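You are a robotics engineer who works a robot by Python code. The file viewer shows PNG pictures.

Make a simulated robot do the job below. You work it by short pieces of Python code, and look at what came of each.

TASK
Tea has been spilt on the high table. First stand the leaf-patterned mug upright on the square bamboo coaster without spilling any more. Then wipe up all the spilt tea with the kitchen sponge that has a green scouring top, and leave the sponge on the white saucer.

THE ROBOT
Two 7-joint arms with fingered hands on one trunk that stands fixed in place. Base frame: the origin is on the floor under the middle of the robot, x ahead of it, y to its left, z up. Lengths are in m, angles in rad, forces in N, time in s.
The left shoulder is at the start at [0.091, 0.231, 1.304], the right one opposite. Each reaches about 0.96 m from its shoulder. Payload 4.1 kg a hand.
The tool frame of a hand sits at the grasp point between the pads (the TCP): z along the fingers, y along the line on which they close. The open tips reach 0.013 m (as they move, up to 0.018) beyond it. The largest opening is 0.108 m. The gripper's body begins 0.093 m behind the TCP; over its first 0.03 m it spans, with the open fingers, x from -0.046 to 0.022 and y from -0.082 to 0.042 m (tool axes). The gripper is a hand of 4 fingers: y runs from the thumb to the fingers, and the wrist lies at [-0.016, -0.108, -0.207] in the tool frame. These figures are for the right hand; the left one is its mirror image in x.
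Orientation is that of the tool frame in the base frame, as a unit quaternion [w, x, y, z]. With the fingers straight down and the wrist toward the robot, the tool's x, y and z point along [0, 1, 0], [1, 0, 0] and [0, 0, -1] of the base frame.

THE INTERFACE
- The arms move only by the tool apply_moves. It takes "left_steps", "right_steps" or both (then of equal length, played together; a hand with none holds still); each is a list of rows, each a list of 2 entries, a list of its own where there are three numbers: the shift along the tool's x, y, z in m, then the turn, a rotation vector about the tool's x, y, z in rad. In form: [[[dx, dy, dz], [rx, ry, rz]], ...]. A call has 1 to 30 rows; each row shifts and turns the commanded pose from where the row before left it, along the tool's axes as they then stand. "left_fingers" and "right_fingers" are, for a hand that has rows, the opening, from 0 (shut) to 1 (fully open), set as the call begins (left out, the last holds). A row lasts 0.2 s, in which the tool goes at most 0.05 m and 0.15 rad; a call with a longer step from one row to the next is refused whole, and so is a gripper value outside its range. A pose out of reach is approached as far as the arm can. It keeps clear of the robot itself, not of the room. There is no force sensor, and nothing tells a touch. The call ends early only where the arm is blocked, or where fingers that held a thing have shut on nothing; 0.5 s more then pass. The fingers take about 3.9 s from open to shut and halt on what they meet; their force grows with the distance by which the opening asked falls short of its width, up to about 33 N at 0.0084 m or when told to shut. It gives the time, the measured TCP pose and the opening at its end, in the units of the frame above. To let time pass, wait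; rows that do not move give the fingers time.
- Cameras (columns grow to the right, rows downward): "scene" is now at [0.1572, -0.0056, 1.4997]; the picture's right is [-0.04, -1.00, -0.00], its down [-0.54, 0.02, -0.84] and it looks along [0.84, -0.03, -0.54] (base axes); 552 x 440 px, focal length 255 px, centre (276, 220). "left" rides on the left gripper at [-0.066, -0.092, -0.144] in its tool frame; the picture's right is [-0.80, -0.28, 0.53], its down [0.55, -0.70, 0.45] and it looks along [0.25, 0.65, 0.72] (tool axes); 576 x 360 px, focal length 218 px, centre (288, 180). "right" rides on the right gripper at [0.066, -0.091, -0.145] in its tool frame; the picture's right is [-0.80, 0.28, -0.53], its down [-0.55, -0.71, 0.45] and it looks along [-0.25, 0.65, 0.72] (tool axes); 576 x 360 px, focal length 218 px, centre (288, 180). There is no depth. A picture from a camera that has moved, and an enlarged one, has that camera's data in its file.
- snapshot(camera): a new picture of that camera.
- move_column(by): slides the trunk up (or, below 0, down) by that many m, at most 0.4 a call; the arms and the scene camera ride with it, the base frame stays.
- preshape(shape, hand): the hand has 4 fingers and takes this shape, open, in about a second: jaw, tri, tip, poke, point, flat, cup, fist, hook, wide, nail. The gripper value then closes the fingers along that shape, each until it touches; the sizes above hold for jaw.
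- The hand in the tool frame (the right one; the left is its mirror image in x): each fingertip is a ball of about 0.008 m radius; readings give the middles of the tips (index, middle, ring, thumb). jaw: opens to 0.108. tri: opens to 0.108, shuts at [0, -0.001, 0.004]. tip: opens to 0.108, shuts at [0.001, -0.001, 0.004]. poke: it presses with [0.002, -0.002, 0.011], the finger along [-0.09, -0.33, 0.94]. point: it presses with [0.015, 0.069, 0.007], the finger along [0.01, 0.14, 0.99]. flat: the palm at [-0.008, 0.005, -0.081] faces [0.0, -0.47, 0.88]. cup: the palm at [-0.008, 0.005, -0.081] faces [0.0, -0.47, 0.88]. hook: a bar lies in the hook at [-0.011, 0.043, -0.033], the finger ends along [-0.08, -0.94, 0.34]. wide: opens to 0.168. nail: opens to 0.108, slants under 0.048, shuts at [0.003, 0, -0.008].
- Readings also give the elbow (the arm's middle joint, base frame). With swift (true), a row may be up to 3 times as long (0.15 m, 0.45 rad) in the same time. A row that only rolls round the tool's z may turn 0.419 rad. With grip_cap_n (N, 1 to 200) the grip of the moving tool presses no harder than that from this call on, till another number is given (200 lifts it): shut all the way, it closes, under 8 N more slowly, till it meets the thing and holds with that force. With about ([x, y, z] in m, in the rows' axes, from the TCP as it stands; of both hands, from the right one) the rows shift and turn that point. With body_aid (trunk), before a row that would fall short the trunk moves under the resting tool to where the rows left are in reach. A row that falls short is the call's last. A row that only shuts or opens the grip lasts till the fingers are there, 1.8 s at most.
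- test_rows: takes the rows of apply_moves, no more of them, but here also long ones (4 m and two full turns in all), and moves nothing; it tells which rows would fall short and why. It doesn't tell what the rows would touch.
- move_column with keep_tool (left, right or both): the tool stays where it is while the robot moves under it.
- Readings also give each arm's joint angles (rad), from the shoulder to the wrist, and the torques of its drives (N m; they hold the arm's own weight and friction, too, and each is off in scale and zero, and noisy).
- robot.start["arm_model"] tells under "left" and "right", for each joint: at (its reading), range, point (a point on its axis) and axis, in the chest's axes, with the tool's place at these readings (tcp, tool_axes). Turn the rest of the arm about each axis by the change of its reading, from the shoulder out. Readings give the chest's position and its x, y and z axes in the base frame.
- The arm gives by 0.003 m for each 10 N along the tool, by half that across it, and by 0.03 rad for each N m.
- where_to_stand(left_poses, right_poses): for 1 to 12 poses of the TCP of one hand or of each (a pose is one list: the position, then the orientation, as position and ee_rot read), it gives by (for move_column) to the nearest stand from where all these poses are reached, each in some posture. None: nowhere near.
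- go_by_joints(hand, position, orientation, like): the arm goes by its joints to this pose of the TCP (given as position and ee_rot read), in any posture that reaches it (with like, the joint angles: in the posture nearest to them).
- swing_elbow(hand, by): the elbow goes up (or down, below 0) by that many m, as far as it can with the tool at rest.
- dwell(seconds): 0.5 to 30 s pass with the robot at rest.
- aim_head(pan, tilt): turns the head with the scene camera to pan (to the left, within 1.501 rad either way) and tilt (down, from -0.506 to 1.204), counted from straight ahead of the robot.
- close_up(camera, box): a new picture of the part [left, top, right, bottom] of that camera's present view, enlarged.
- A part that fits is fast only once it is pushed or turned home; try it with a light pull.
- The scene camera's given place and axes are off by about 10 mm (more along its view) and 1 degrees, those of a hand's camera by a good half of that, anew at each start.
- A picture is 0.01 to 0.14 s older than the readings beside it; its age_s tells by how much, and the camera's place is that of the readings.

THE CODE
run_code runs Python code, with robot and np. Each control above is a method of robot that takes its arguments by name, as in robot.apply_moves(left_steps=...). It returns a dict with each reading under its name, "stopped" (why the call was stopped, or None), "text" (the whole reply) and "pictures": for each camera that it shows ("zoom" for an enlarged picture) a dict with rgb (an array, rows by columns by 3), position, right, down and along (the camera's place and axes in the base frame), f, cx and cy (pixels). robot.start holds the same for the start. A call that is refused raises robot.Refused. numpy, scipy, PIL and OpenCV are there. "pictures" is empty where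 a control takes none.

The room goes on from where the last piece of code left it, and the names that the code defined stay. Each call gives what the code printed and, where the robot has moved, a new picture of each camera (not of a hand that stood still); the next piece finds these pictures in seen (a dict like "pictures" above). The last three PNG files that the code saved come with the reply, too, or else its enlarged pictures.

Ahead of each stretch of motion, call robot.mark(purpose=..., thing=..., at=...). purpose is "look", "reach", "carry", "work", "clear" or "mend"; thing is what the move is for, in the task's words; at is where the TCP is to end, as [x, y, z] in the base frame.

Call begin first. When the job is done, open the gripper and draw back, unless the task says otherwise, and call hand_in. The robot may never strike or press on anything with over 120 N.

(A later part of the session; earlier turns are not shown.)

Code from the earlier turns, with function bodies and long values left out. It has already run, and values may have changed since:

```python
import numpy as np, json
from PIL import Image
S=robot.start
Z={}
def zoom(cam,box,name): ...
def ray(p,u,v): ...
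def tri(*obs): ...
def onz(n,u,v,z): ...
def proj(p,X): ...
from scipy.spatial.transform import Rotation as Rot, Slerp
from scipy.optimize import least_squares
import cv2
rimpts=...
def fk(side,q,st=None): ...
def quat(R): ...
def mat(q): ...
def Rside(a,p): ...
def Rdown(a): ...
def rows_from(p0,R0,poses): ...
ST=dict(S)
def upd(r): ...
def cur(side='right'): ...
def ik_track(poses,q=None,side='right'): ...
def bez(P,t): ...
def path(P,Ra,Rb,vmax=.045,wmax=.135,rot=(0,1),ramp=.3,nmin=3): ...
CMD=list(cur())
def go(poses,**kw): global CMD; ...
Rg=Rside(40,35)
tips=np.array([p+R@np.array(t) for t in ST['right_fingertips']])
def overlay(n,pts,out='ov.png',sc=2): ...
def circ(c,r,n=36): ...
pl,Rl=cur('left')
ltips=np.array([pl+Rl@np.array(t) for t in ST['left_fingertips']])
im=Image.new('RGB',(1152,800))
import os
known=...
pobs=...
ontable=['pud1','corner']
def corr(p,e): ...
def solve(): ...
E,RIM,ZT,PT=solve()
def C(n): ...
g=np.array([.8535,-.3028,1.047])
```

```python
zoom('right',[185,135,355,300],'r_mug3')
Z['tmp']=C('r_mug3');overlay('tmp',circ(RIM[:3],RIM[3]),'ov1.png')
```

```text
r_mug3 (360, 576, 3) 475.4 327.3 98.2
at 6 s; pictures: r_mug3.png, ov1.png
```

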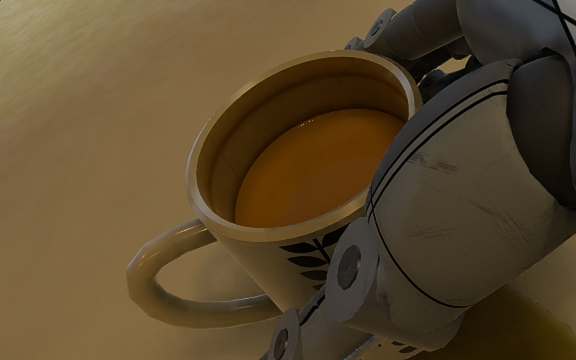

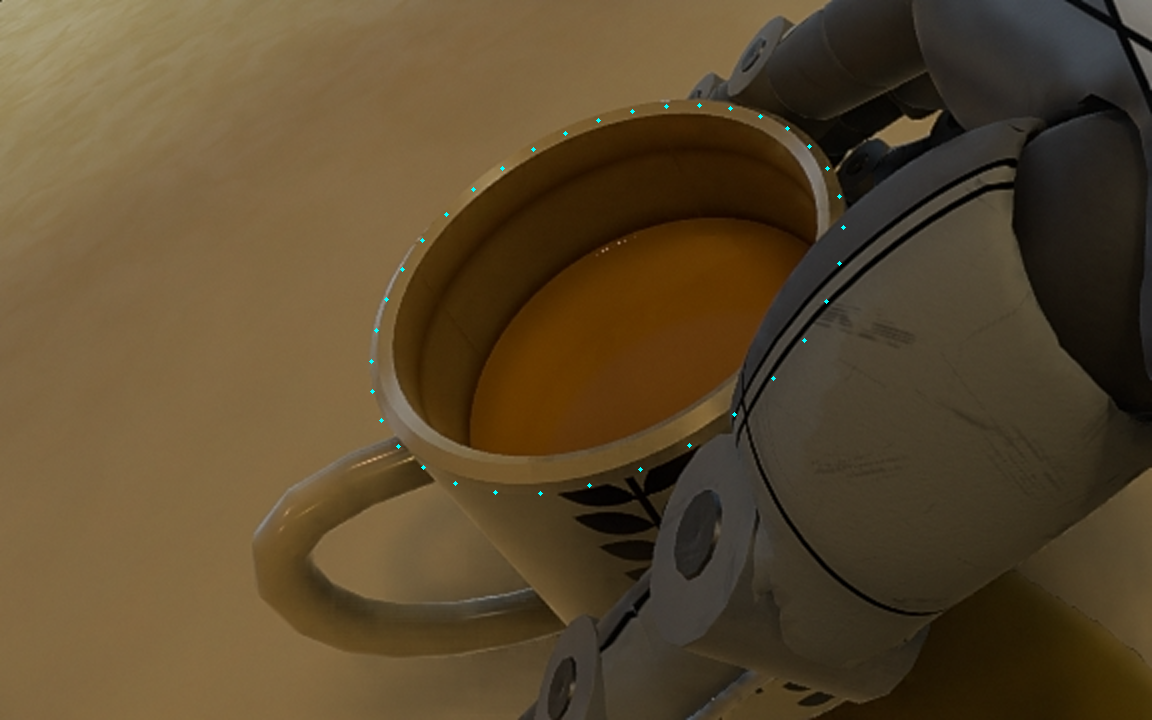

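```python
rimpts['r_mug3']=[(187,180),(196,140),(223,104),(266,72),(310,54),(350,49),(392,61),(418,88),(350,217),(310,237),(260,242),(215,231),(193,208)]
E,RIM,ZT,PT=solve()
p,R=cur();d=np.r_[RIM[:2]-p[:2],0];print(d)
t=CMD[0]+d
r=go([(t,Rg),(t,Rg),(t,Rg)],right_fingers=0.0,grip_cap_n=22)
print(r['text'])
zoom('right',[185,135,355,300],'r_mug4');zoom('scene',[315,180,425,268],'s_mug4')
Z['tmp']=C('r_mug4');overlay('tmp',circ(RIM[:3],RIM[3]),'ov1.png')
```

```text
cost 14.888411861938009 180
[[ 0.0028  0.0065 -0.0034  0.0083  0.0071 -0.0074]
 [ 0.0032 -0.0007  0.0062  0.0014 -0.0037 -0.0049]
 [-0.0057  0.0021 -0.0062  0.0006  0.0042  0.0002]]
rim [ 0.8528 -0.3034  1.081   0.0407] [0.0029 0.0012 0.0023 0.0004] zt 0.9843 0.0037
pud1 [ 0.7594 -0.2943  0.9844]
corner [ 1.7498 -0.6746  0.9843]
sa [ 0.8193 -0.4827  0.9902]
cFR [0.7008 0.1286 0.9945]
cNR [0.5591 0.1516 0.9929]
cNL [0.5827 0.2906 0.9885]
sFL [ 0.6442 -0.2973  1.0141]
sFR [ 0.6334 -0.3563  1.0157]
sNR [ 0.5448 -0.3402  1.0141]
sNL [ 0.5569 -0.282   1.0109]
hr [ 0.855  -0.2605  1.0674]
[ 0.00080584 -0.00401639  0.        ]
rows 3 stopped None pos [ 0.8534 -0.3037  1.0473] err [-0.0009  0.0031  0.0003] rot err [-0.0002 -0.0008  0.0014] gap 0.0839 elbow [0.3282, -0.4154, 1.044] t 6.7
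clock: 6.7
left_position: [0.6098, 0.0905, 1.323]
left_ee_rot: [0.0, 0.708, 0.706, -0.001]
left_finger_gap: 0.1077
left_shape: jaw
left_fingertips: [[-0.0092, 0.0613, 0.0047], [0.0098, 0.0611, 0.0037], [0.0277, 0.0621, 0.0005], [0.0078, -0.0606, 0.0019]]
left_joint angles: [1.908, 1.044, -1.299, 2.072, 1.445, -1.496, 1.468]
left_joint torques: [19.66, 3.02, 8.12, -5.64, -1.42, 0.21, -0.32]
left_elbow: [0.3712, 0.4249, 1.4796]
right_position: [0.8534, -0.3037, 1.0473]
right_ee_rot: [-0.158, 0.833, 0.304, 0.434]
right_finger_gap: 0.0839
right_shape: jaw
right_fingertips: [[0.008, 0.0493, 0.0039], [-0.0111, 0.0485, 0.0034], [-0.0269, 0.0494, -0.0006], [-0.0061, -0.0489, 0.0034]]
right_joint angles: [0.649, 0.59, -0.387, 1.492, 0.195, -0.925, 1.82]
right_joint torques: [24.39, 10.18, 7.39, 7.94, -1.28, 0.8, 0.01]
right_elbow: [0.3282, -0.4154, 1.044]
right joints allow a turn about the tool's z of: [2.094, -2.094]
trunk travel left (down, up): [-0.783, 0.157]
chest position: [0.0059, -0.0002, 1.2753]
chest axes: [[1.0, 0.0, -0.0045], [0.0, 1.0, 0.0004], [0.0045, -0.0004, 1.0]]
head pan, tilt: [-0.035, 0.564]
r_mug4 (360, 576, 3) 475.4 327.3 98.2
s_mug4 (440, 552, 3) 1273.5 -194.0 200.0
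at 7 s; pictures: scene, right, r_mug4.png, s_mug4.png, ov1.png
```

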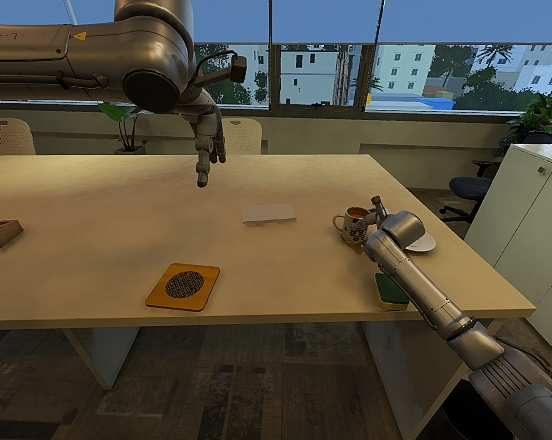

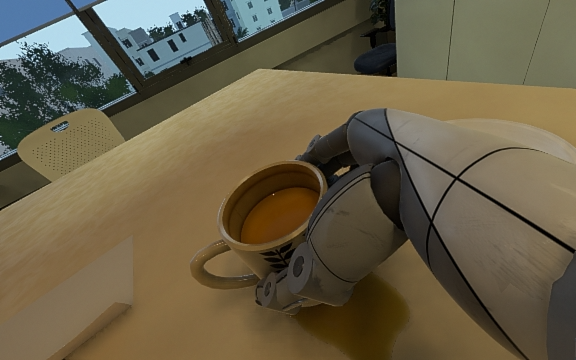

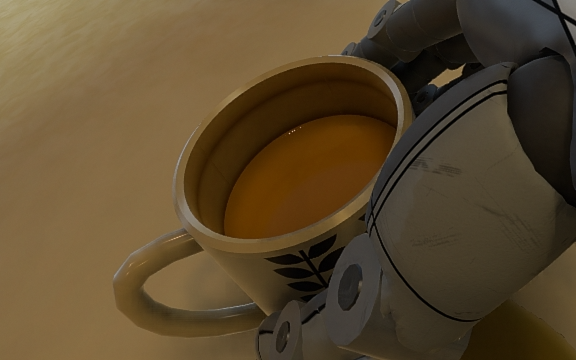

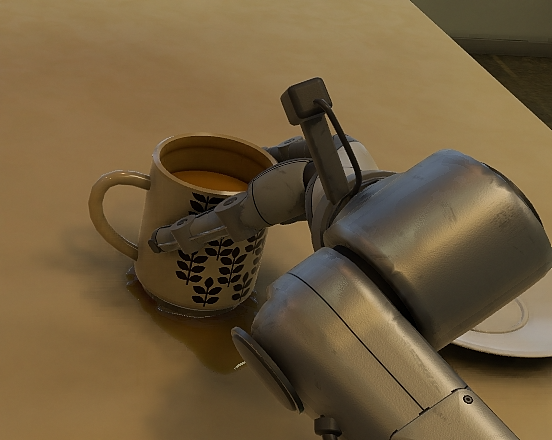

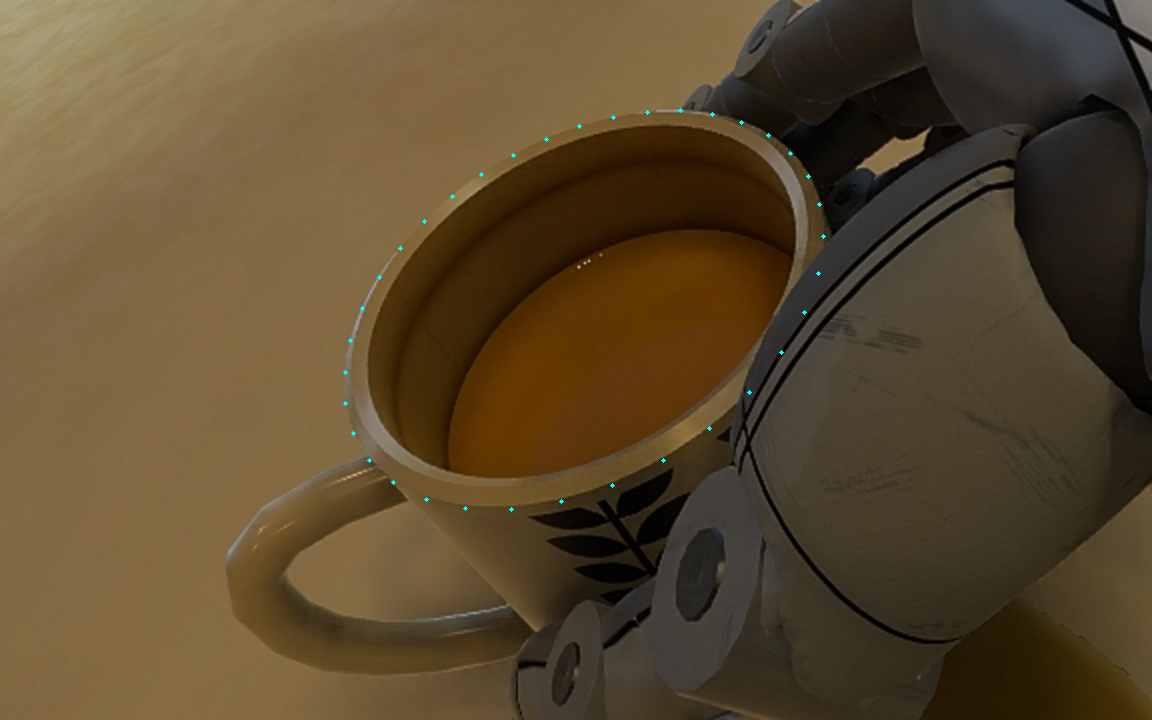

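```python
print(robot.snapshot(camera='right')['text'])
GR=cur();GRcmd=CMD[0].copy()
co=np.array([.640,.2095,1.056])
robot.mark(purpose='carry',thing='leaf-patterned mug',at=co.tolist())
t=CMD[0].copy()
r=go([(t,Rg)]+path([t,t+[-.003,.004,.045]],Rg,Rg,vmax=.013,ramp=.45))
print(ST['right_fingertips'],ST['right_joint torques'])
zoom('right',[185,135,355,300],'r_mug5');zoom('scene',[315,180,425,268],'s_mug5');zoom('left',[420,5,550,125],'l_mug5');
```

```text
taken
rows 7 stopped None pos [ 0.8497 -0.3     1.0937] err [-0.0016  0.0028  0.0017] rot err [-0.0002 -0.0008  0.0014] gap 0.0725 elbow [0.3433, -0.4214, 1.0603] t 9.5
[[0.0081, 0.0429, 0.005], [-0.0098, 0.0428, 0.0041], [-0.0281, 0.0411, -0.0001], [-0.0052, -0.047, 0.0034]] [29.19, 11.27, 9.75, 9.73, -1.84, 1.71, 0.26]
r_mug5 (360, 576, 3) 475.4 327.3 98.2
s_mug5 (440, 552, 3) 1273.5 -194.0 200.0
l_mug5 (360, 576, 3) 653.6 -288.0 525.0
at 10 s; pictures: scene, right, r_mug5.png, s_mug5.png, l_mug5.png
```

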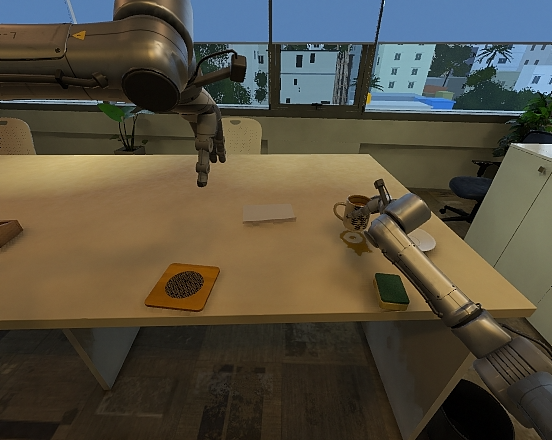

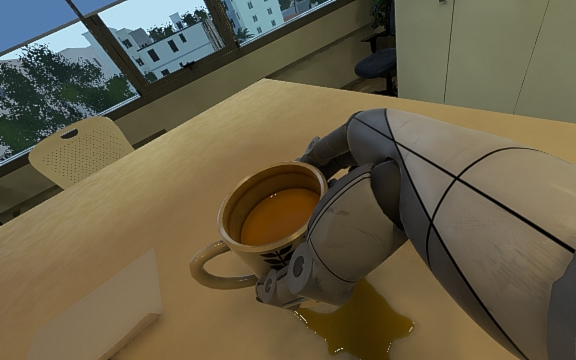

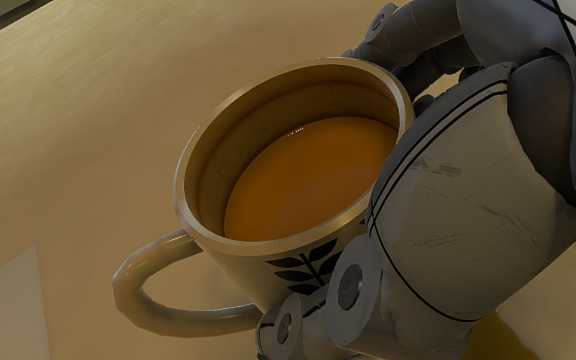

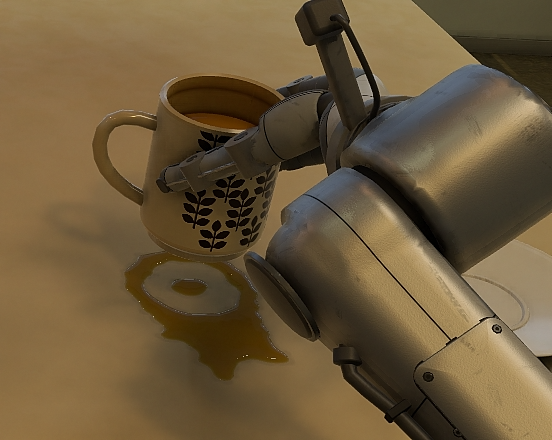

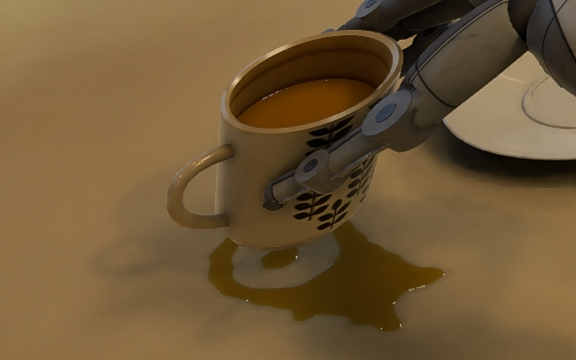

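```python
Rp=Rside(70,35)
off=cur()[0]-CMD[0]
t=np.array([.640,.2095,1.076])-off
po=path([CMD[0],(CMD[0]+t)/2+[0,0,.012],t+[.008,-.02,.018],t],Rg,Rp,vmax=.036,ramp=.35)
tr=robot.test_rows(right_steps=rows_from(*CMD,po));print(len(po),tr['text'])
if 'every row' in tr['text']:
    r=go(po)
    print(ST['right_fingertips'],ST['right_joint torques'],ST['left_position'])
    zoom('right',[150,135,400,360],'r_mug6');zoom('scene',[120,205,260,320],'s_mug6');zoom('left',[260,220,420,350],'l_mug6');
```

```text
21 every row is in reach
right fingertips at the last pose, as now bent (base frame): [[0.682, 0.201, 1.08], [0.68, 0.191, 1.065], [0.673, 0.179, 1.052], [0.596, 0.224, 1.069]]
rows 21 stopped None pos [0.641  0.2079 1.0749] err [-0.0006  0.0012  0.0006] rot err [ 0.0022 -0.0062 -0.0001] gap 0.0726 elbow [0.3973, -0.2283, 1.0542] t 15.0
[[0.0095, 0.0417, 0.0058], [-0.0098, 0.0428, 0.0041], [-0.0266, 0.0412, 0.0004], [-0.0052, -0.047, 0.0034]] [25.08, -0.89, 10.49, 8.15, -2.43, 1.13, 0.27] [0.6094, 0.0932, 1.3216]
r_mug6 (360, 576, 3) 348.6 308.8 72.0
s_mug6 (440, 552, 3) 974.5 605.0 57.4
l_mug6 (360, 576, 3) 603.3 144.0 -110.8
at 15 s; pictures: scene, right, r_mug6.png, s_mug6.png, l_mug6.png
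```

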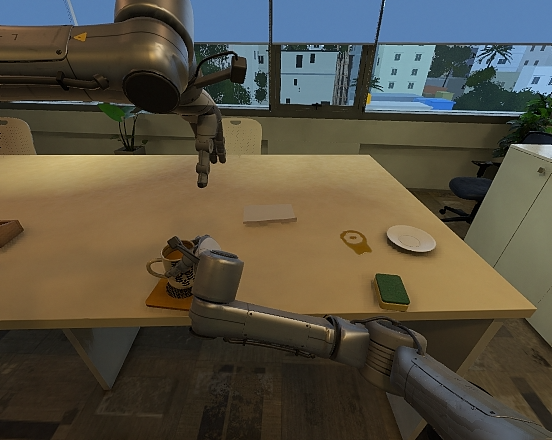

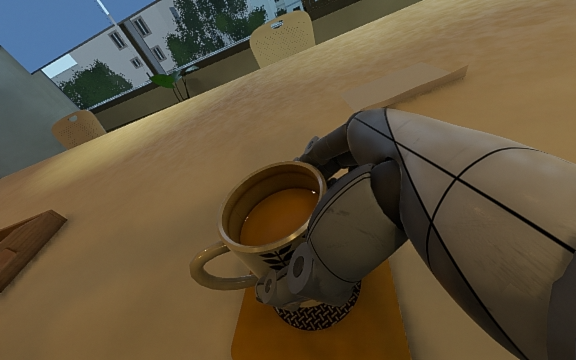

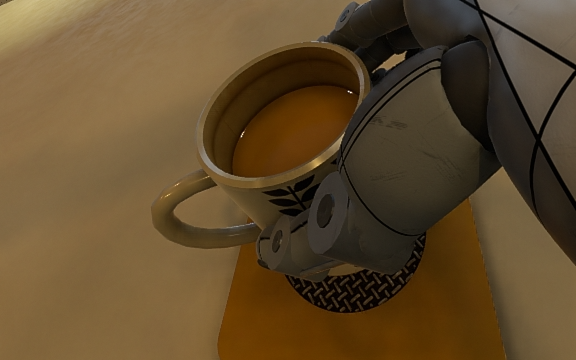

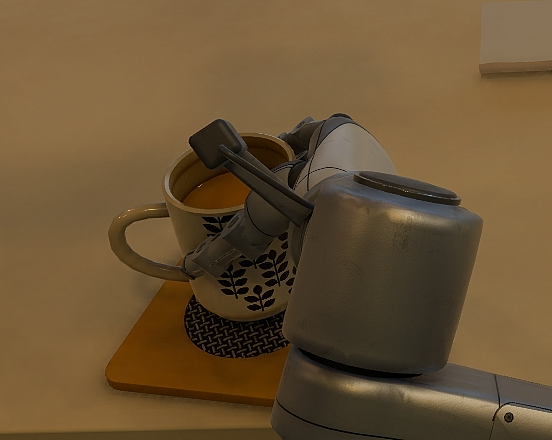

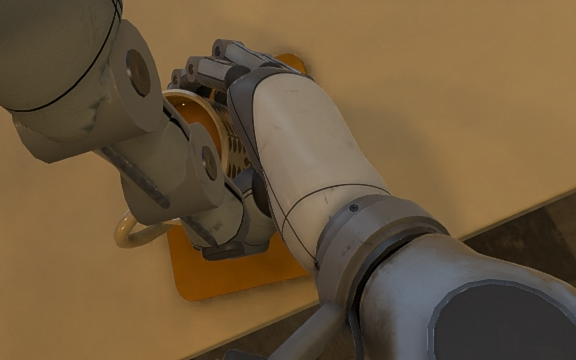

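```python
c=C('s_co')
# thickness: top edge and bottom edge of near side
top=onz(c,200,327,ZT+.008)
for h in [.005,.006,.007,.008,.009,.010]: print(h,proj(c,top-[0,0,h]))
Image.fromarray(Z['s_co']['rgb'][280:370,150:400]).resize((1000,360),Image.BICUBIC).save('a.png')
p,R=cur();mc=p+R@GR[1].T@(RIM[:3]-GR[0]);print(mc)
cc=onz(c,275,204,ZT+.008);print(cc)
pts=circ(mc,RIM[3])+circ(cc,.044)+[PT['cFR'],PT['cNR'],PT['cNL']]
Z['tmp']=C('r_mug6');overlay('tmp',pts,'ov1.png')
Z['tmp']=C('s_mug6');overlay('tmp',pts,'ov2.png')
```

```text
0.005 [[202.25062864 334.81540033]]
0.006 [[202.72607775 336.33370212]]
0.007 [[203.20070908 337.84939243]]
0.008 [[203.67452475 339.36247797]]
0.009 [[204.14752685 340.87296546]]
0.01 [[204.61971747 342.38086159]]
[0.64016029 0.20778105 1.10858778]
[0.64004697 0.21001385 0.99232446]
at 15 s; pictures: a.png, ov1.png, ov2.png
```

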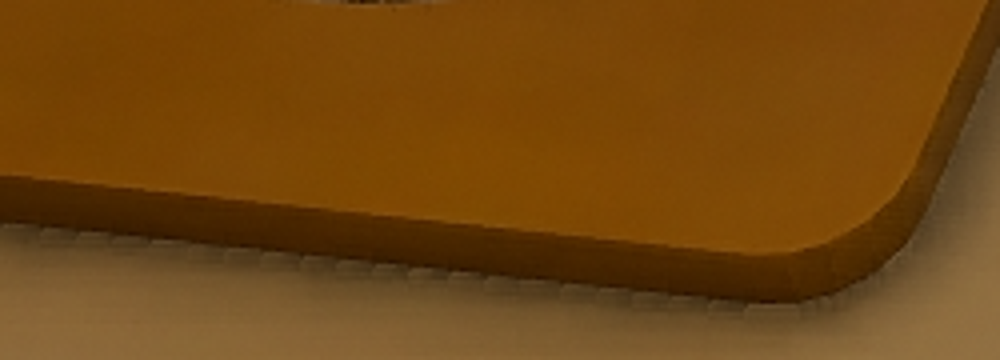

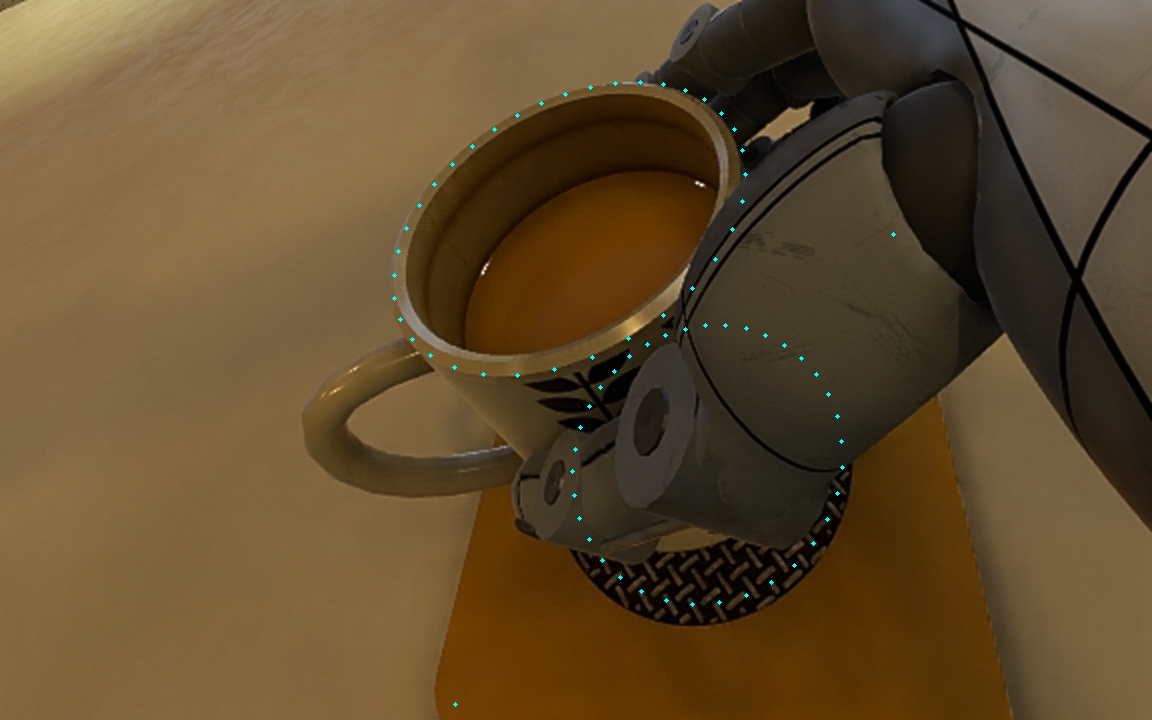

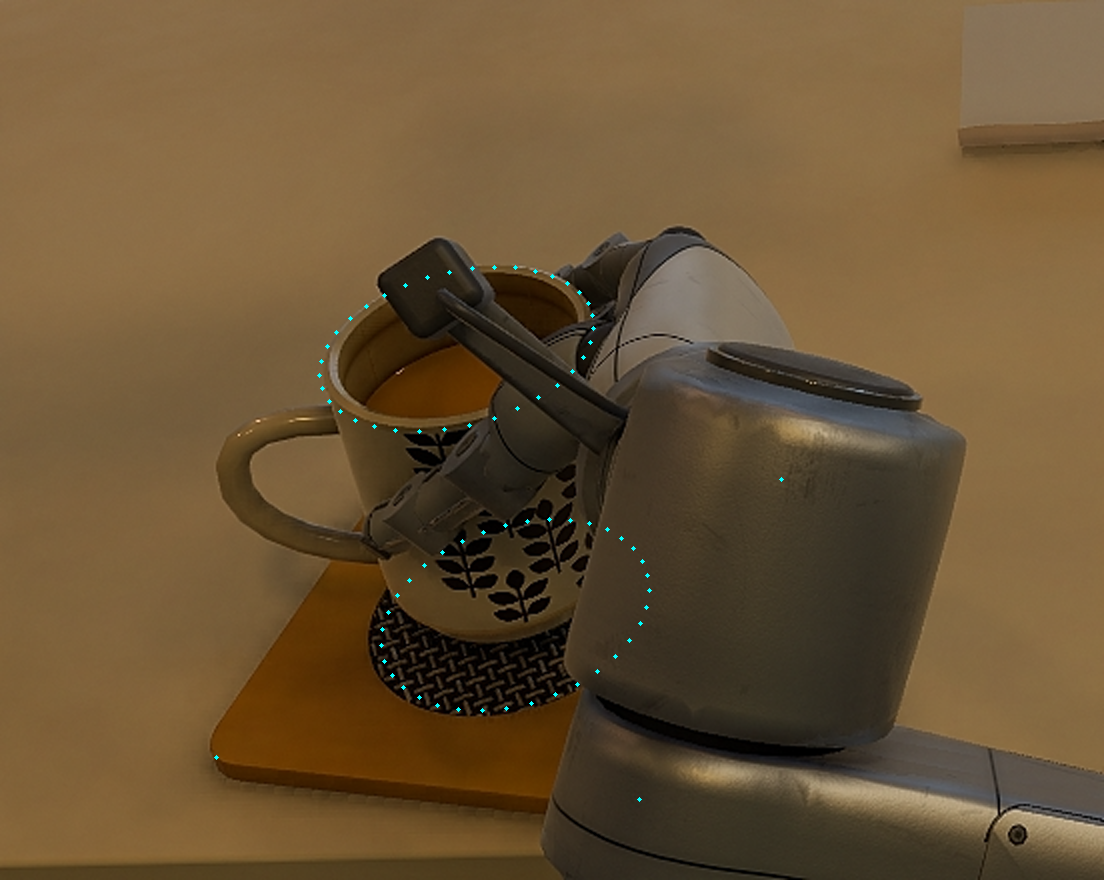

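```python
p,R=cur();t=CMD[0]+np.array([.6405,.209,1.054])-p
r=go(path([CMD[0],t],Rp,Rp,vmax=.008,ramp=.5))
print(ST['right_fingertips'],ST['right_joint torques'])
zoom('right',[150,135,400,360],'r_mug7');zoom('scene',[120,205,260,320],'s_mug7');
```

```text
rows 4 stopped None pos [0.6394 0.2089 1.0563] err [-0.0017  0.0011  0.0029] rot err [ 0.0022 -0.0062 -0.0001] gap 0.0722 elbow [0.3849, -0.2276, 1.0448] t 16.3
[[0.0089, 0.042, 0.0044], [-0.0098, 0.0428, 0.0041], [-0.0268, 0.04, 0.0001], [-0.0052, -0.047, 0.0034]] [22.85, -0.87, 8.58, 7.46, -1.51, 0.7, 0.03]
r_mug7 (360, 576, 3) 348.6 308.8 72.0
s_mug7 (440, 552, 3) 974.5 605.0 57.4
at 16 s; pictures: scene, right, r_mug7.png, s_mug7.png
```

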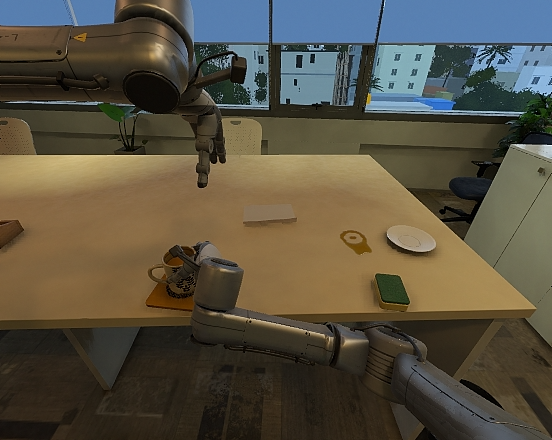

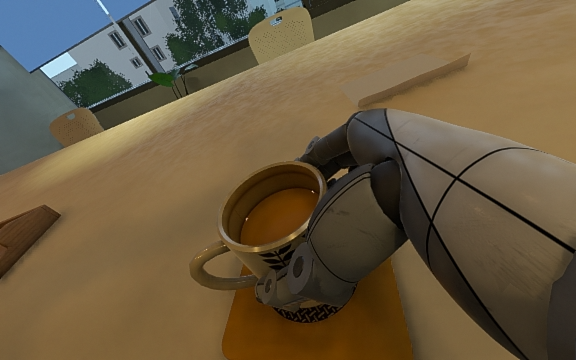

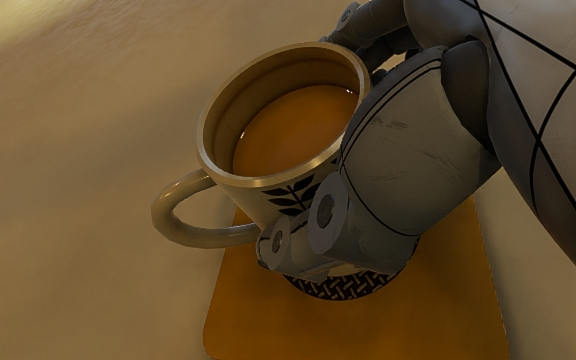

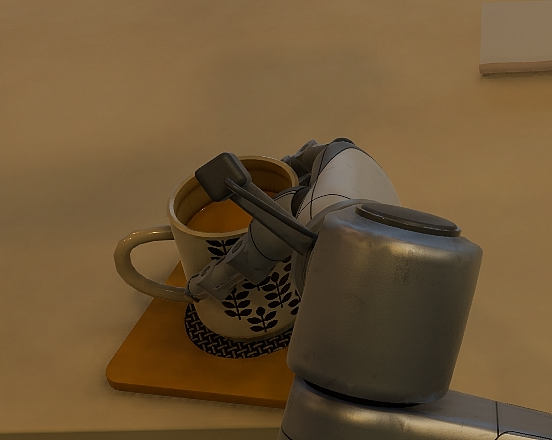

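```python
zoom('scene',[320,210,412,283],'s_pud');zoom('left',[430,50,550,125],'l_pud')
def ortho(n,x0=.70,x1=.96,y0=-.44,y1=-.18,z=None,res=.0005):
    z=ZT if z is None else z
    xs=np.arange(x1,x0,-res);ys=np.arange(y1,y0,-res);X,Y=np.meshgrid(xs,ys,indexing='ij')
    uv=proj(C(n),np.stack([X.ravel(),Y.ravel(),np.full(X.size,z)],1)).astype(np.float32)-.5
    im=cv2.remap(np.ascontiguousarray(Z[n]['rgb']),uv[:,0].reshape(X.shape),uv[:,1].reshape(X.shape),cv2.INTER_LINEAR)
    im=np.clip(im*1.4,0,255).astype(np.uint8)
    for x in np.arange(np.ceil(x0/.02)*.02,x1,.02):
        cv2.putText(im,'%.2f'%x,(0,int((x1-x)/res)+4),0,.35,(255,255,255))
        for y in np.arange(np.ceil(y0/.02)*.02,y1,.02): cv2.circle(im,(int((y1-y)/res),int((x1-x)/res)),1,(0,255,255),-1)
    for y in np.arange(np.ceil(y0/.02)*.02,y1,.04): cv2.putText(im,'%.2f'%y,(int((y1-y)/res)-20,12),0,.35,(255,255,255))
    return im
Image.fromarray(np.hstack([ortho('s_pud'),ortho('l_pud')])).save('o.png')
Image.fromarray(np.hstack([ortho(n,.52,.68,-.40,-.24,1.014,.0003) for n in('s_sp','r_sp')])).save('o2.png')
back=CMD[0]-.11*Rp[:,2]
for a,b in [(80,0),(80,20),(80,50),(-100,-20),(-100,-60)]:
    Rs=Rdown(a);Rw=Rdown(b)
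    P=[(back,Rp),([.595,-.32,1.10],Rs),([.595,-.32,1.0],Rs),([.595,-.32,1.05],Rs),([.8,-.3,1.03],Rw),([.86,-.3,1.0],Rw),([.88,-.3,1.0],Rw),([.90,-.3,1.0],Rw),([.92,-.3,1.0],Rw),([.94,-.3,1.0],Rw),([.74,-.3,1.0],Rw),([.82,-.483,1.03],Rw)]
    print(a,b,robot.test_rows(right_steps=rows_from(*CMD,P))['text'].split('\n')[0])
```

```text
s_pud (440, 552, 3) 1528.1 -264.0 61.0
l_pud (360, 576, 3) 1045.8 -681.6 624.0
80 0 right hand would fall short: row 10 (row 10: the arm is stretched; short by 0.018 m and 0.0 rad; another posture of the arm reaches the last pose; with body_aid the robot looks for a place from which the rows are in reach)
80 20 right hand would fall short: row 9, 10 (row 9: the arm is stretched; short by 0.017 m and 0.0 rad; another posture of the arm reaches the last pose; with body_aid the robot looks for a place from which the rows are in reach)
80 50 right hand would fall short: row 7, 8, 9, 10, 11, 12 (row 7: the arm is stretched; short by 0.023 m and 0.0 rad; no clear posture reaches the last pose from here; it does with the tool turned by [-0.332, -0.401, 0.0] rad about the base axes; with body_aid the robot looks for a place from which the rows are in reach)
-100 -20 right hand would fall short: row 10 (row 10: the arm is stretched; short by 0.016 m and 0.0 rad; another posture of the arm reaches the last pose; with body_aid the robot looks for a place from which the rows are in reach)
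-100 -60 right hand would fall short: row 8, 9, 10, 11 (row 8: the arm is stretched; short by 0.014 m and 0.0 rad; another posture of the arm reaches the last pose; with body_aid the robot looks for a place from which the rows are in reach)
at 16 s; pictures: scene, l_pud.png, o.png, o2.png
```

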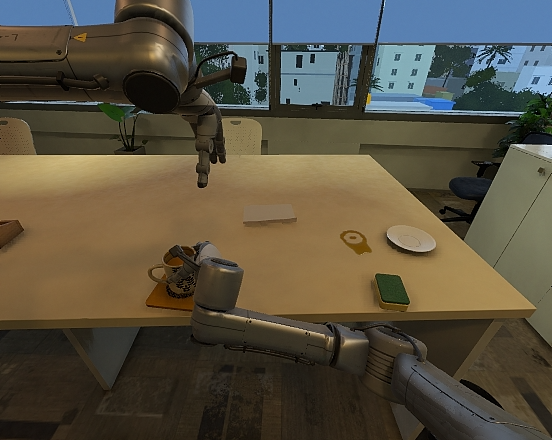

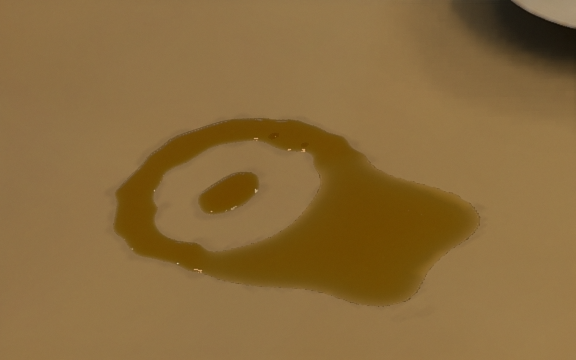

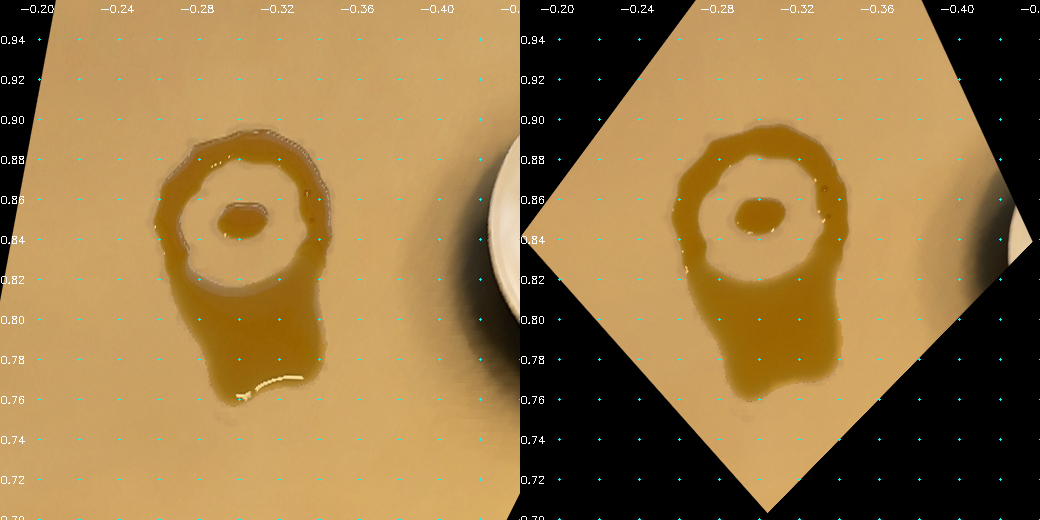

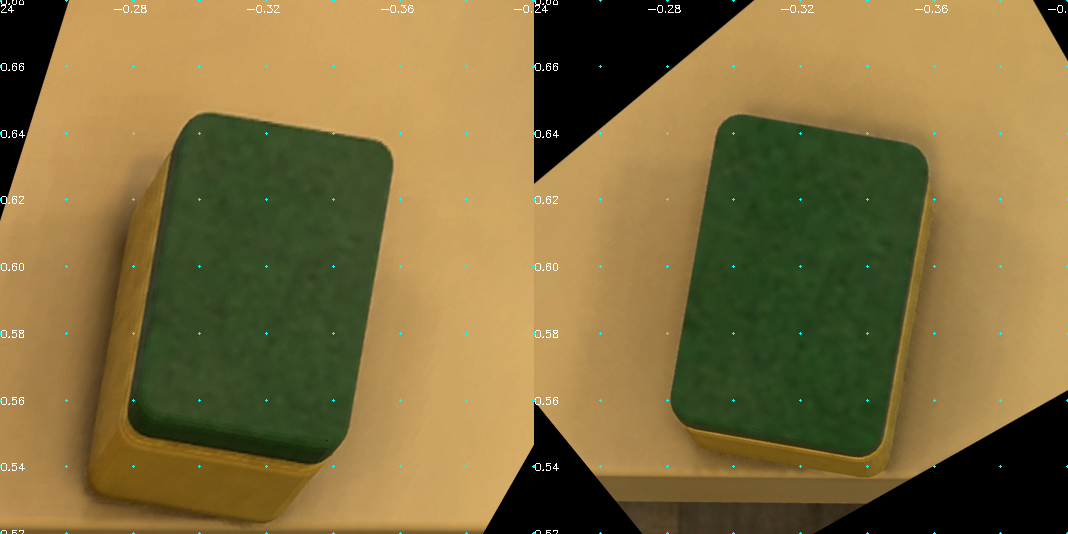

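```python
sp=np.array([.5945,-.320,1.014])
plans={}
for a in (80,-100):
    Rs=Rdown(a);pre=sp+[0,0,.055]+.007*Rs[:,0]
    po=path([CMD[0],CMD[0]-.13*Rp[:,2],CMD[0]-.2*Rp[:,2]+[.02,0,-.03],pre+[0.01,.02,.09],pre],Rp,Rs,rot=(.2,.95),ramp=.25)
    plans[a]=po
    print(a,len(po),robot.test_rows(right_steps=rows_from(*CMD,po))['text'].split('\n')[0])
    allp=po+[(pre-[0,0,.06],Rs)]+path([pre,[.89,-.30,1.05],[.89,-.3,1.005]],Rs,Rdown(0))
    for (p,R),(q,J,e) in list(zip(allp,ik_track(allp)))[::2]:
        print(p.round(3),q.round(2),'elb',J[3].round(2),'wr',J[5].round(2),'cam',(p+R@[.066,-.091,-.145]).round(2),round(e,3))
```

```text
80 24 every row is in reach
[0.64  0.205 1.056] [ 0.88  0.18 -1.08  1.74 -0.03 -1.23  2.23] elb [ 0.39 -0.23  1.04] wr [0.48 0.07 1.16] cam [0.53 0.16 1.19] 0.0
[0.632 0.182 1.071] [ 0.88  0.22 -1.06  1.84 -0.   -1.27  2.21] elb [ 0.39 -0.25  1.05] wr [0.47 0.05 1.18] cam [0.52 0.14 1.21] 0.0
[0.622 0.14  1.095] [ 0.86  0.32 -1.02  1.99  0.05 -1.34  2.18] elb [ 0.39 -0.29  1.05] wr [0.46 0.01 1.2 ] cam [0.51 0.1  1.23] 0.0
[0.613 0.087 1.114] [ 0.85  0.48 -0.97  2.13  0.18 -1.29  2.07] elb [ 0.39 -0.35  1.07] wr [ 0.46 -0.05  1.22] cam [0.5  0.04 1.25] 0.0
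[0.608 0.031 1.125] [ 0.88  0.73 -0.94  2.21  0.41 -1.08  1.83] elb [ 0.38 -0.43  1.12] wr [ 0.48 -0.13  1.24] cam [ 0.5  -0.02  1.26] 0.0
[ 0.605 -0.027  1.131] [ 0.94  0.96 -0.96  2.23  0.69 -0.84  1.53] elb [ 0.35 -0.49  1.18] wr [ 0.5  -0.19  1.26] cam [ 0.5  -0.09  1.26] 0.001
[ 0.602 -0.084  1.133] [ 1.04  1.17 -1.03  2.21  1.07 -0.64  1.09] elb [ 0.33 -0.53  1.25] wr [ 0.53 -0.25  1.28] cam [ 0.5  -0.15  1.27] 0.001
[ 0.599 -0.142  1.131] [ 1.09  1.28 -1.    2.13  1.57 -0.65  0.46] elb [ 0.31 -0.55  1.29] wr [ 0.55 -0.3   1.29] cam [ 0.5  -0.22  1.27] 0.001
[ 0.597 -0.199  1.126] [ 1.06  1.32 -0.9   2.02  1.88 -0.84 -0.06] elb [ 0.29 -0.56  1.29] wr [ 0.57 -0.35  1.3 ] cam [ 0.5  -0.28  1.26] 0.001
[ 0.594 -0.255  1.114] [ 1.04  1.34 -0.85  1.92  2.01 -1.03 -0.44] elb [ 0.29 -0.56  1.29] wr [ 0.58 -0.39  1.31] cam [ 0.51 -0.33  1.26] 0.0
[ 0.591 -0.3    1.094] [ 1.02  1.35 -0.84  1.87  2.02 -1.16 -0.71] elb [ 0.28 -0.57  1.29] wr [ 0.59 -0.41  1.3 ] cam [ 0.51 -0.38  1.24] 0.0
[ 0.588 -0.318  1.073] [ 0.98  1.36 -0.85  1.85  2.02 -1.15 -0.78] elb [ 0.27 -0.57  1.29] wr [ 0.59 -0.43  1.28] cam [ 0.51 -0.4   1.22] 0.0
[ 0.588 -0.319  1.009] [ 0.9   1.31 -0.89  1.84  1.96 -1.06 -0.83] elb [ 0.27 -0.57  1.26] wr [ 0.58 -0.43  1.22] cam [ 0.51 -0.4   1.15] 0.0
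[ 0.608 -0.318  1.068] [ 0.99  1.33 -0.87  1.82  1.97 -1.11 -0.7 ] elb [ 0.28 -0.57  1.28] wr [ 0.6  -0.43  1.27] cam [ 0.52 -0.39  1.21] 0.0
[ 0.659 -0.314  1.064] [ 1.04  1.26 -0.92  1.73  1.82 -1.03 -0.48] elb [ 0.31 -0.55  1.27] wr [ 0.62 -0.42  1.27] cam [ 0.56 -0.36  1.21] 0.0
[ 0.717 -0.311  1.058] [ 1.09  1.17 -0.99  1.62  1.63 -0.96 -0.2 ] elb [ 0.34 -0.53  1.27] wr [ 0.66 -0.4   1.27] cam [ 0.61 -0.33  1.2 ] 0.0
[ 0.774 -0.307  1.051] [ 1.14  1.05 -1.05  1.47  1.44 -0.93  0.08] elb [ 0.37 -0.5   1.26] wr [ 0.69 -0.38  1.26] cam [ 0.66 -0.3   1.2 ] 0.0
[ 0.831 -0.304  1.04 ] [ 1.2   0.91 -1.1   1.26  1.27 -0.92  0.32] elb [ 0.4  -0.45  1.25] wr [ 0.73 -0.35  1.25] cam [ 0.72 -0.27  1.18] 0.0
[ 0.879 -0.301  1.021] [ 1.25  0.74 -1.15  0.99  1.16 -0.91  0.49] elb [ 0.44 -0.39  1.24] wr [ 0.77 -0.33  1.23] cam [ 0.78 -0.24  1.17] 0.0
[ 0.89  -0.3    1.005] [ 1.26  0.68 -1.17  0.9   1.11 -0.9   0.57] elb [ 0.44 -0.37  1.23] wr [ 0.78 -0.32  1.21] cam [ 0.8  -0.23  1.15] 0.0
-100 20 every row is in reach
[0.64  0.204 1.056] [ 0.88  0.18 -1.08  1.75 -0.03 -1.23  2.22] elb [ 0.39 -0.23  1.04] wr [0.48 0.07 1.16] cam [0.53 0.16 1.19] 0.0
[0.629 0.172 1.078] [ 0.87  0.25 -1.05  1.88  0.01 -1.29  2.2 ] elb [ 0.39 -0.26  1.05] wr [0.47 0.04 1.18] cam [0.52 0.13 1.22] 0.0
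[0.617 0.114 1.105] [ 0.85  0.37 -0.99  2.06  0.08 -1.36  2.16] elb [ 0.39 -0.31  1.05] wr [ 0.45 -0.02  1.21] cam [0.5  0.07 1.24] 0.0
[0.611 0.047 1.122] [ 0.88  0.41 -0.9   2.18  0.21 -1.71  2.21] elb [ 0.4  -0.32  1.07] wr [ 0.44 -0.04  1.26] cam [0.51 0.03 1.28] 0.0
[ 0.609 -0.022  1.13 ] [ 0.94  0.47 -0.83  2.23  0.39 -2.01  2.31] elb [ 0.41 -0.33  1.1 ] wr [ 0.45 -0.06  1.3 ] cam [ 0.53 -0.    1.3 ] 0.001
[ 0.608 -0.091  1.133] [ 1.18  0.76 -1.01  2.27  0.85 -2.01  2.7 ] elb [ 0.43 -0.41  1.22] wr [ 0.47 -0.09  1.32] cam [ 0.57 -0.05  1.31] 0.001
[ 0.607 -0.161  1.13 ] [ 1.32  0.91 -1.12  2.23  1.14 -2.01  2.84] elb [ 0.41 -0.44  1.29] wr [ 0.51 -0.11  1.34] cam [ 0.6  -0.09  1.3 ] 0.0
[ 0.606 -0.23   1.121] [ 1.43  1.01 -1.25  2.12  1.36 -2.01  2.9 ] elb [ 0.4  -0.46  1.33] wr [ 0.55 -0.15  1.33] cam [ 0.64 -0.15  1.28] 0.0
[ 0.605 -0.291  1.101] [ 1.5   1.05 -1.41  1.98  1.5  -2.01  2.91] elb [ 0.39 -0.46  1.35] wr [ 0.59 -0.19  1.31] cam [ 0.68 -0.21  1.25] 0.0
[ 0.602 -0.32   1.074] [ 1.46  1.07 -1.46  1.95  1.48 -1.99  2.9 ] elb [ 0.39 -0.47  1.34] wr [ 0.6  -0.21  1.28] cam [ 0.68 -0.24  1.22] 0.0
[ 0.601 -0.321  1.009] [ 1.37  1.02 -1.51  1.92  1.38 -1.91  2.92] elb [ 0.39 -0.47  1.3 ] wr [ 0.6  -0.21  1.22] cam [ 0.68 -0.24  1.15] 0.0
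[ 0.615 -0.32   1.068] [ 1.46  1.06 -1.47  1.93  1.41 -1.95  2.81] elb [ 0.39 -0.47  1.34] wr [ 0.61 -0.21  1.27] cam [ 0.69 -0.24  1.21] 0.0
[ 0.651 -0.318  1.065] [ 1.46  1.03 -1.51  1.87  1.28 -1.86  2.57] elb [ 0.4  -0.46  1.33] wr [ 0.62 -0.21  1.27] cam [ 0.71 -0.22  1.21] 0.0
[ 0.696 -0.314  1.061] [ 1.47  1.01 -1.55  1.78  1.14 -1.7   2.29] elb [ 0.4  -0.46  1.33] wr [ 0.64 -0.22  1.27] cam [ 0.72 -0.21  1.21] 0.0
[ 0.741 -0.311  1.056] [ 1.46  0.99 -1.57  1.67  1.04 -1.5   2.01] elb [ 0.41 -0.45  1.33] wr [ 0.66 -0.23  1.26] cam [ 0.74 -0.2   1.2 ] 0.0
[ 0.787 -0.308  1.05 ] [ 1.45  0.96 -1.59  1.53  1.   -1.28  1.73] elb [ 0.41 -0.44  1.32] wr [ 0.69 -0.25  1.26] cam [ 0.76 -0.2   1.19] 0.0
[ 0.831 -0.304  1.04 ] [ 1.44  0.9  -1.59  1.35  1.04 -1.05  1.41] elb [ 0.42 -0.43  1.31] wr [ 0.73 -0.28  1.25] cam [ 0.77 -0.21  1.19] 0.0
[ 0.871 -0.301  1.026] [ 1.42  0.81 -1.57  1.11  1.18 -0.85  1.01] elb [ 0.44 -0.4   1.29] wr [ 0.76 -0.3   1.23] cam [ 0.79 -0.22  1.17] 0.001
[ 0.89  -0.3    1.008] [ 1.39  0.73 -1.53  0.94  1.32 -0.76  0.7 ] elb [ 0.45 -0.38  1.27] wr [ 0.78 -0.31  1.22] cam [ 0.8  -0.23  1.15] 0.001
at 16 s; pictures: scene
```

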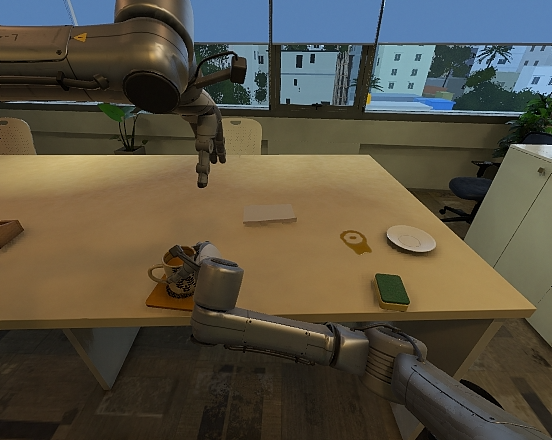

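```python
back=CMD[0]-.10*Rp[:,2]
robot.mark(purpose='clear',thing='leaf-patterned mug',at=back.tolist())
r=go([(CMD[0],Rp)],right_fingers=1.0)
assert ST['right_finger_gap']>.1
r=go(path([CMD[0],back],Rp,Rp,vmax=.035))
Rs=Rdown(80);pre=sp+[0,0,.045]+.007*Rs[:,0]
robot.mark(purpose='reach',thing='kitchen sponge with a green scouring top',at=(pre-[0,0,.053]).tolist())
po=path([CMD[0],CMD[0]+[0,-.12,.02],pre+[0.0,.02,.09],pre],Rp,Rs,rot=(.03,.95),ramp=.25)
tr=robot.test_rows(right_steps=rows_from(*CMD,po));print(tr['text'])
if 'every row' in tr['text']:
    r=go(po,right_fingers=.88)
    print(ST['right_fingertips'],ST['right_joint angles'],ST['right_joint torques'])
    zoom('right',[170,160,450,360],'r_sp2');zoom('scene',[335,235,455,330],'s_sp2');zoom('scene',[120,205,260,320],'s_mug8');
```

```text
rows 1 stopped None pos [0.6401 0.2096 1.0545] err [-0.001   0.0018  0.0011] rot err [ 0.0022 -0.0062 -0.0001] gap 0.1032 elbow [0.3869, -0.2261, 1.0444] t 18.1
rows 4 stopped None pos [0.6107 0.1312 1.1123] err [-0.0024  0.0004  0.0015] rot err [ 0.0022 -0.0062 -0.0001] gap 0.1032 elbow [0.3878, -0.2941, 1.0574] t 20.0
every row is in reach
right fingertips at the last pose, as now bent (base frame): [[0.588, -0.256, 1.056], [0.607, -0.258, 1.056], [0.624, -0.261, 1.06], [0.583, -0.378, 1.058]]
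rows 19 stopped None pos [ 0.5863 -0.3166  1.0614] err [-0.0013  0.0022  0.0024] rot err [0.0022 0.0018 0.0043] gap 0.0978 elbow [0.2718, -0.5738, 1.3064] t 25.0
[[0.0095, 0.0547, 0.0055], [-0.0096, 0.0552, 0.004], [-0.0269, 0.0553, -0.0003], [-0.0066, -0.0554, 0.0028]] [1.058, 1.391, -0.998, 1.874, 2.063, -1.059, -0.81] [19.48, 11.49, 10.93, 0.38, -0.07, 0.42, 0.08]
r_sp2 (360, 576, 3) 392.2 248.4 36.0
s_sp2 (440, 552, 3) 1171.6 -271.4 -67.5
s_mug8 (440, 552, 3) 974.5 605.0 57.4
at 25 s; pictures: scene, right, r_sp2.png, s_sp2.png, s_mug8.png
```

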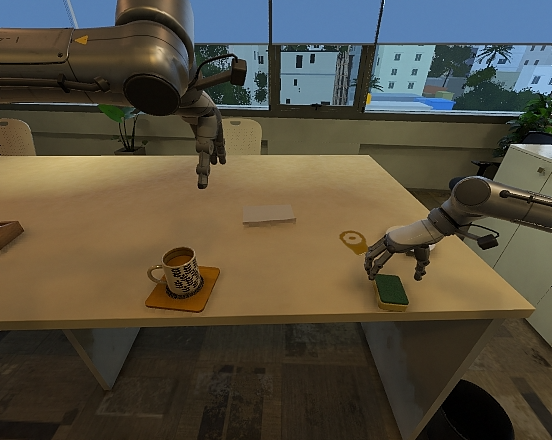

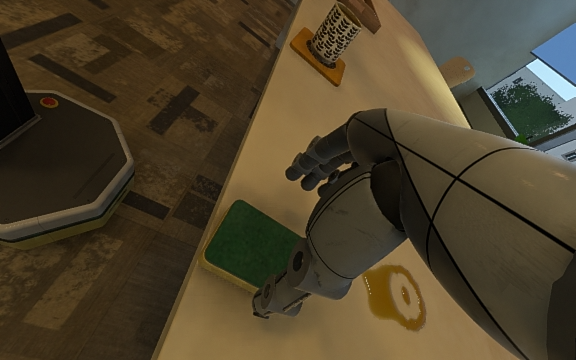

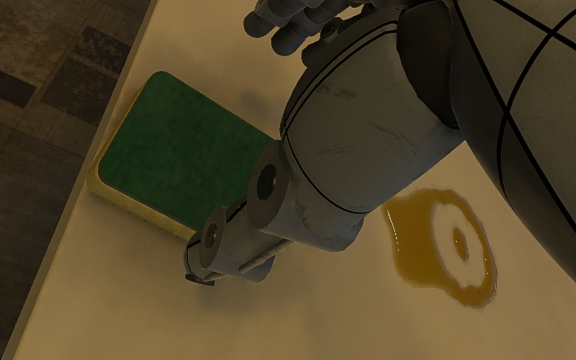

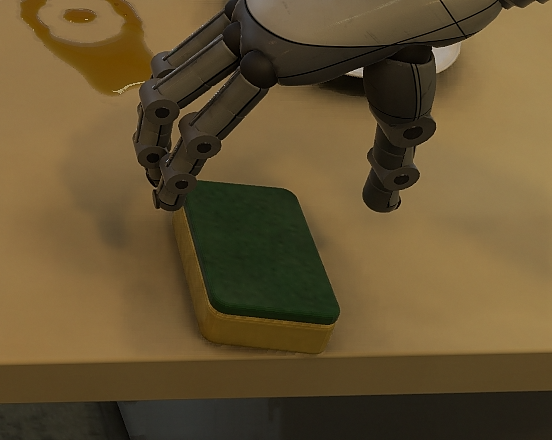

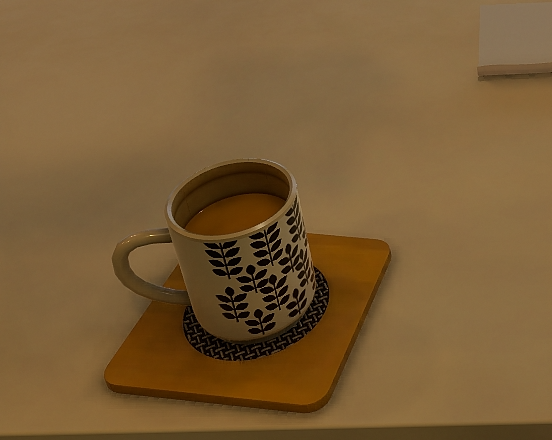

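```python
p,R=cur();tips=np.array([p+R@np.array(t) for t in ST['right_fingertips']])
print(proj(C('s_sp2'),tips))
zoom('right',[345,255,465,340],'r_pud');zoom('scene',[320,210,412,283],'s_pud1')
Image.fromarray(np.hstack([ortho('s_pud1'),ortho('r_pud')])).save('o.png')
Image.fromarray(np.hstack([ortho(n,.52,.68,-.40,-.24,1.014,.0003) for n in('s_sp2','r_sp2')])).save('o2.png')
Image.fromarray(np.hstack([ortho(n,.52,.68,-.40,-.24,ZT,.0003) for n in('s_sp2','r_sp2')])).save('o3.png')
```

```text
[[174.24058427 203.64779467]
 [167.1545634  175.91105765]
 [162.80739237 147.95821757]
 [386.85552759 199.66655718]]
r_pud (360, 576, 3) 922.8 -207.5 -317.6
s_pud1 (440, 552, 3) 1528.1 -264.0 61.0
at 25 s; pictures: o.png, o2.png, o3.png
```

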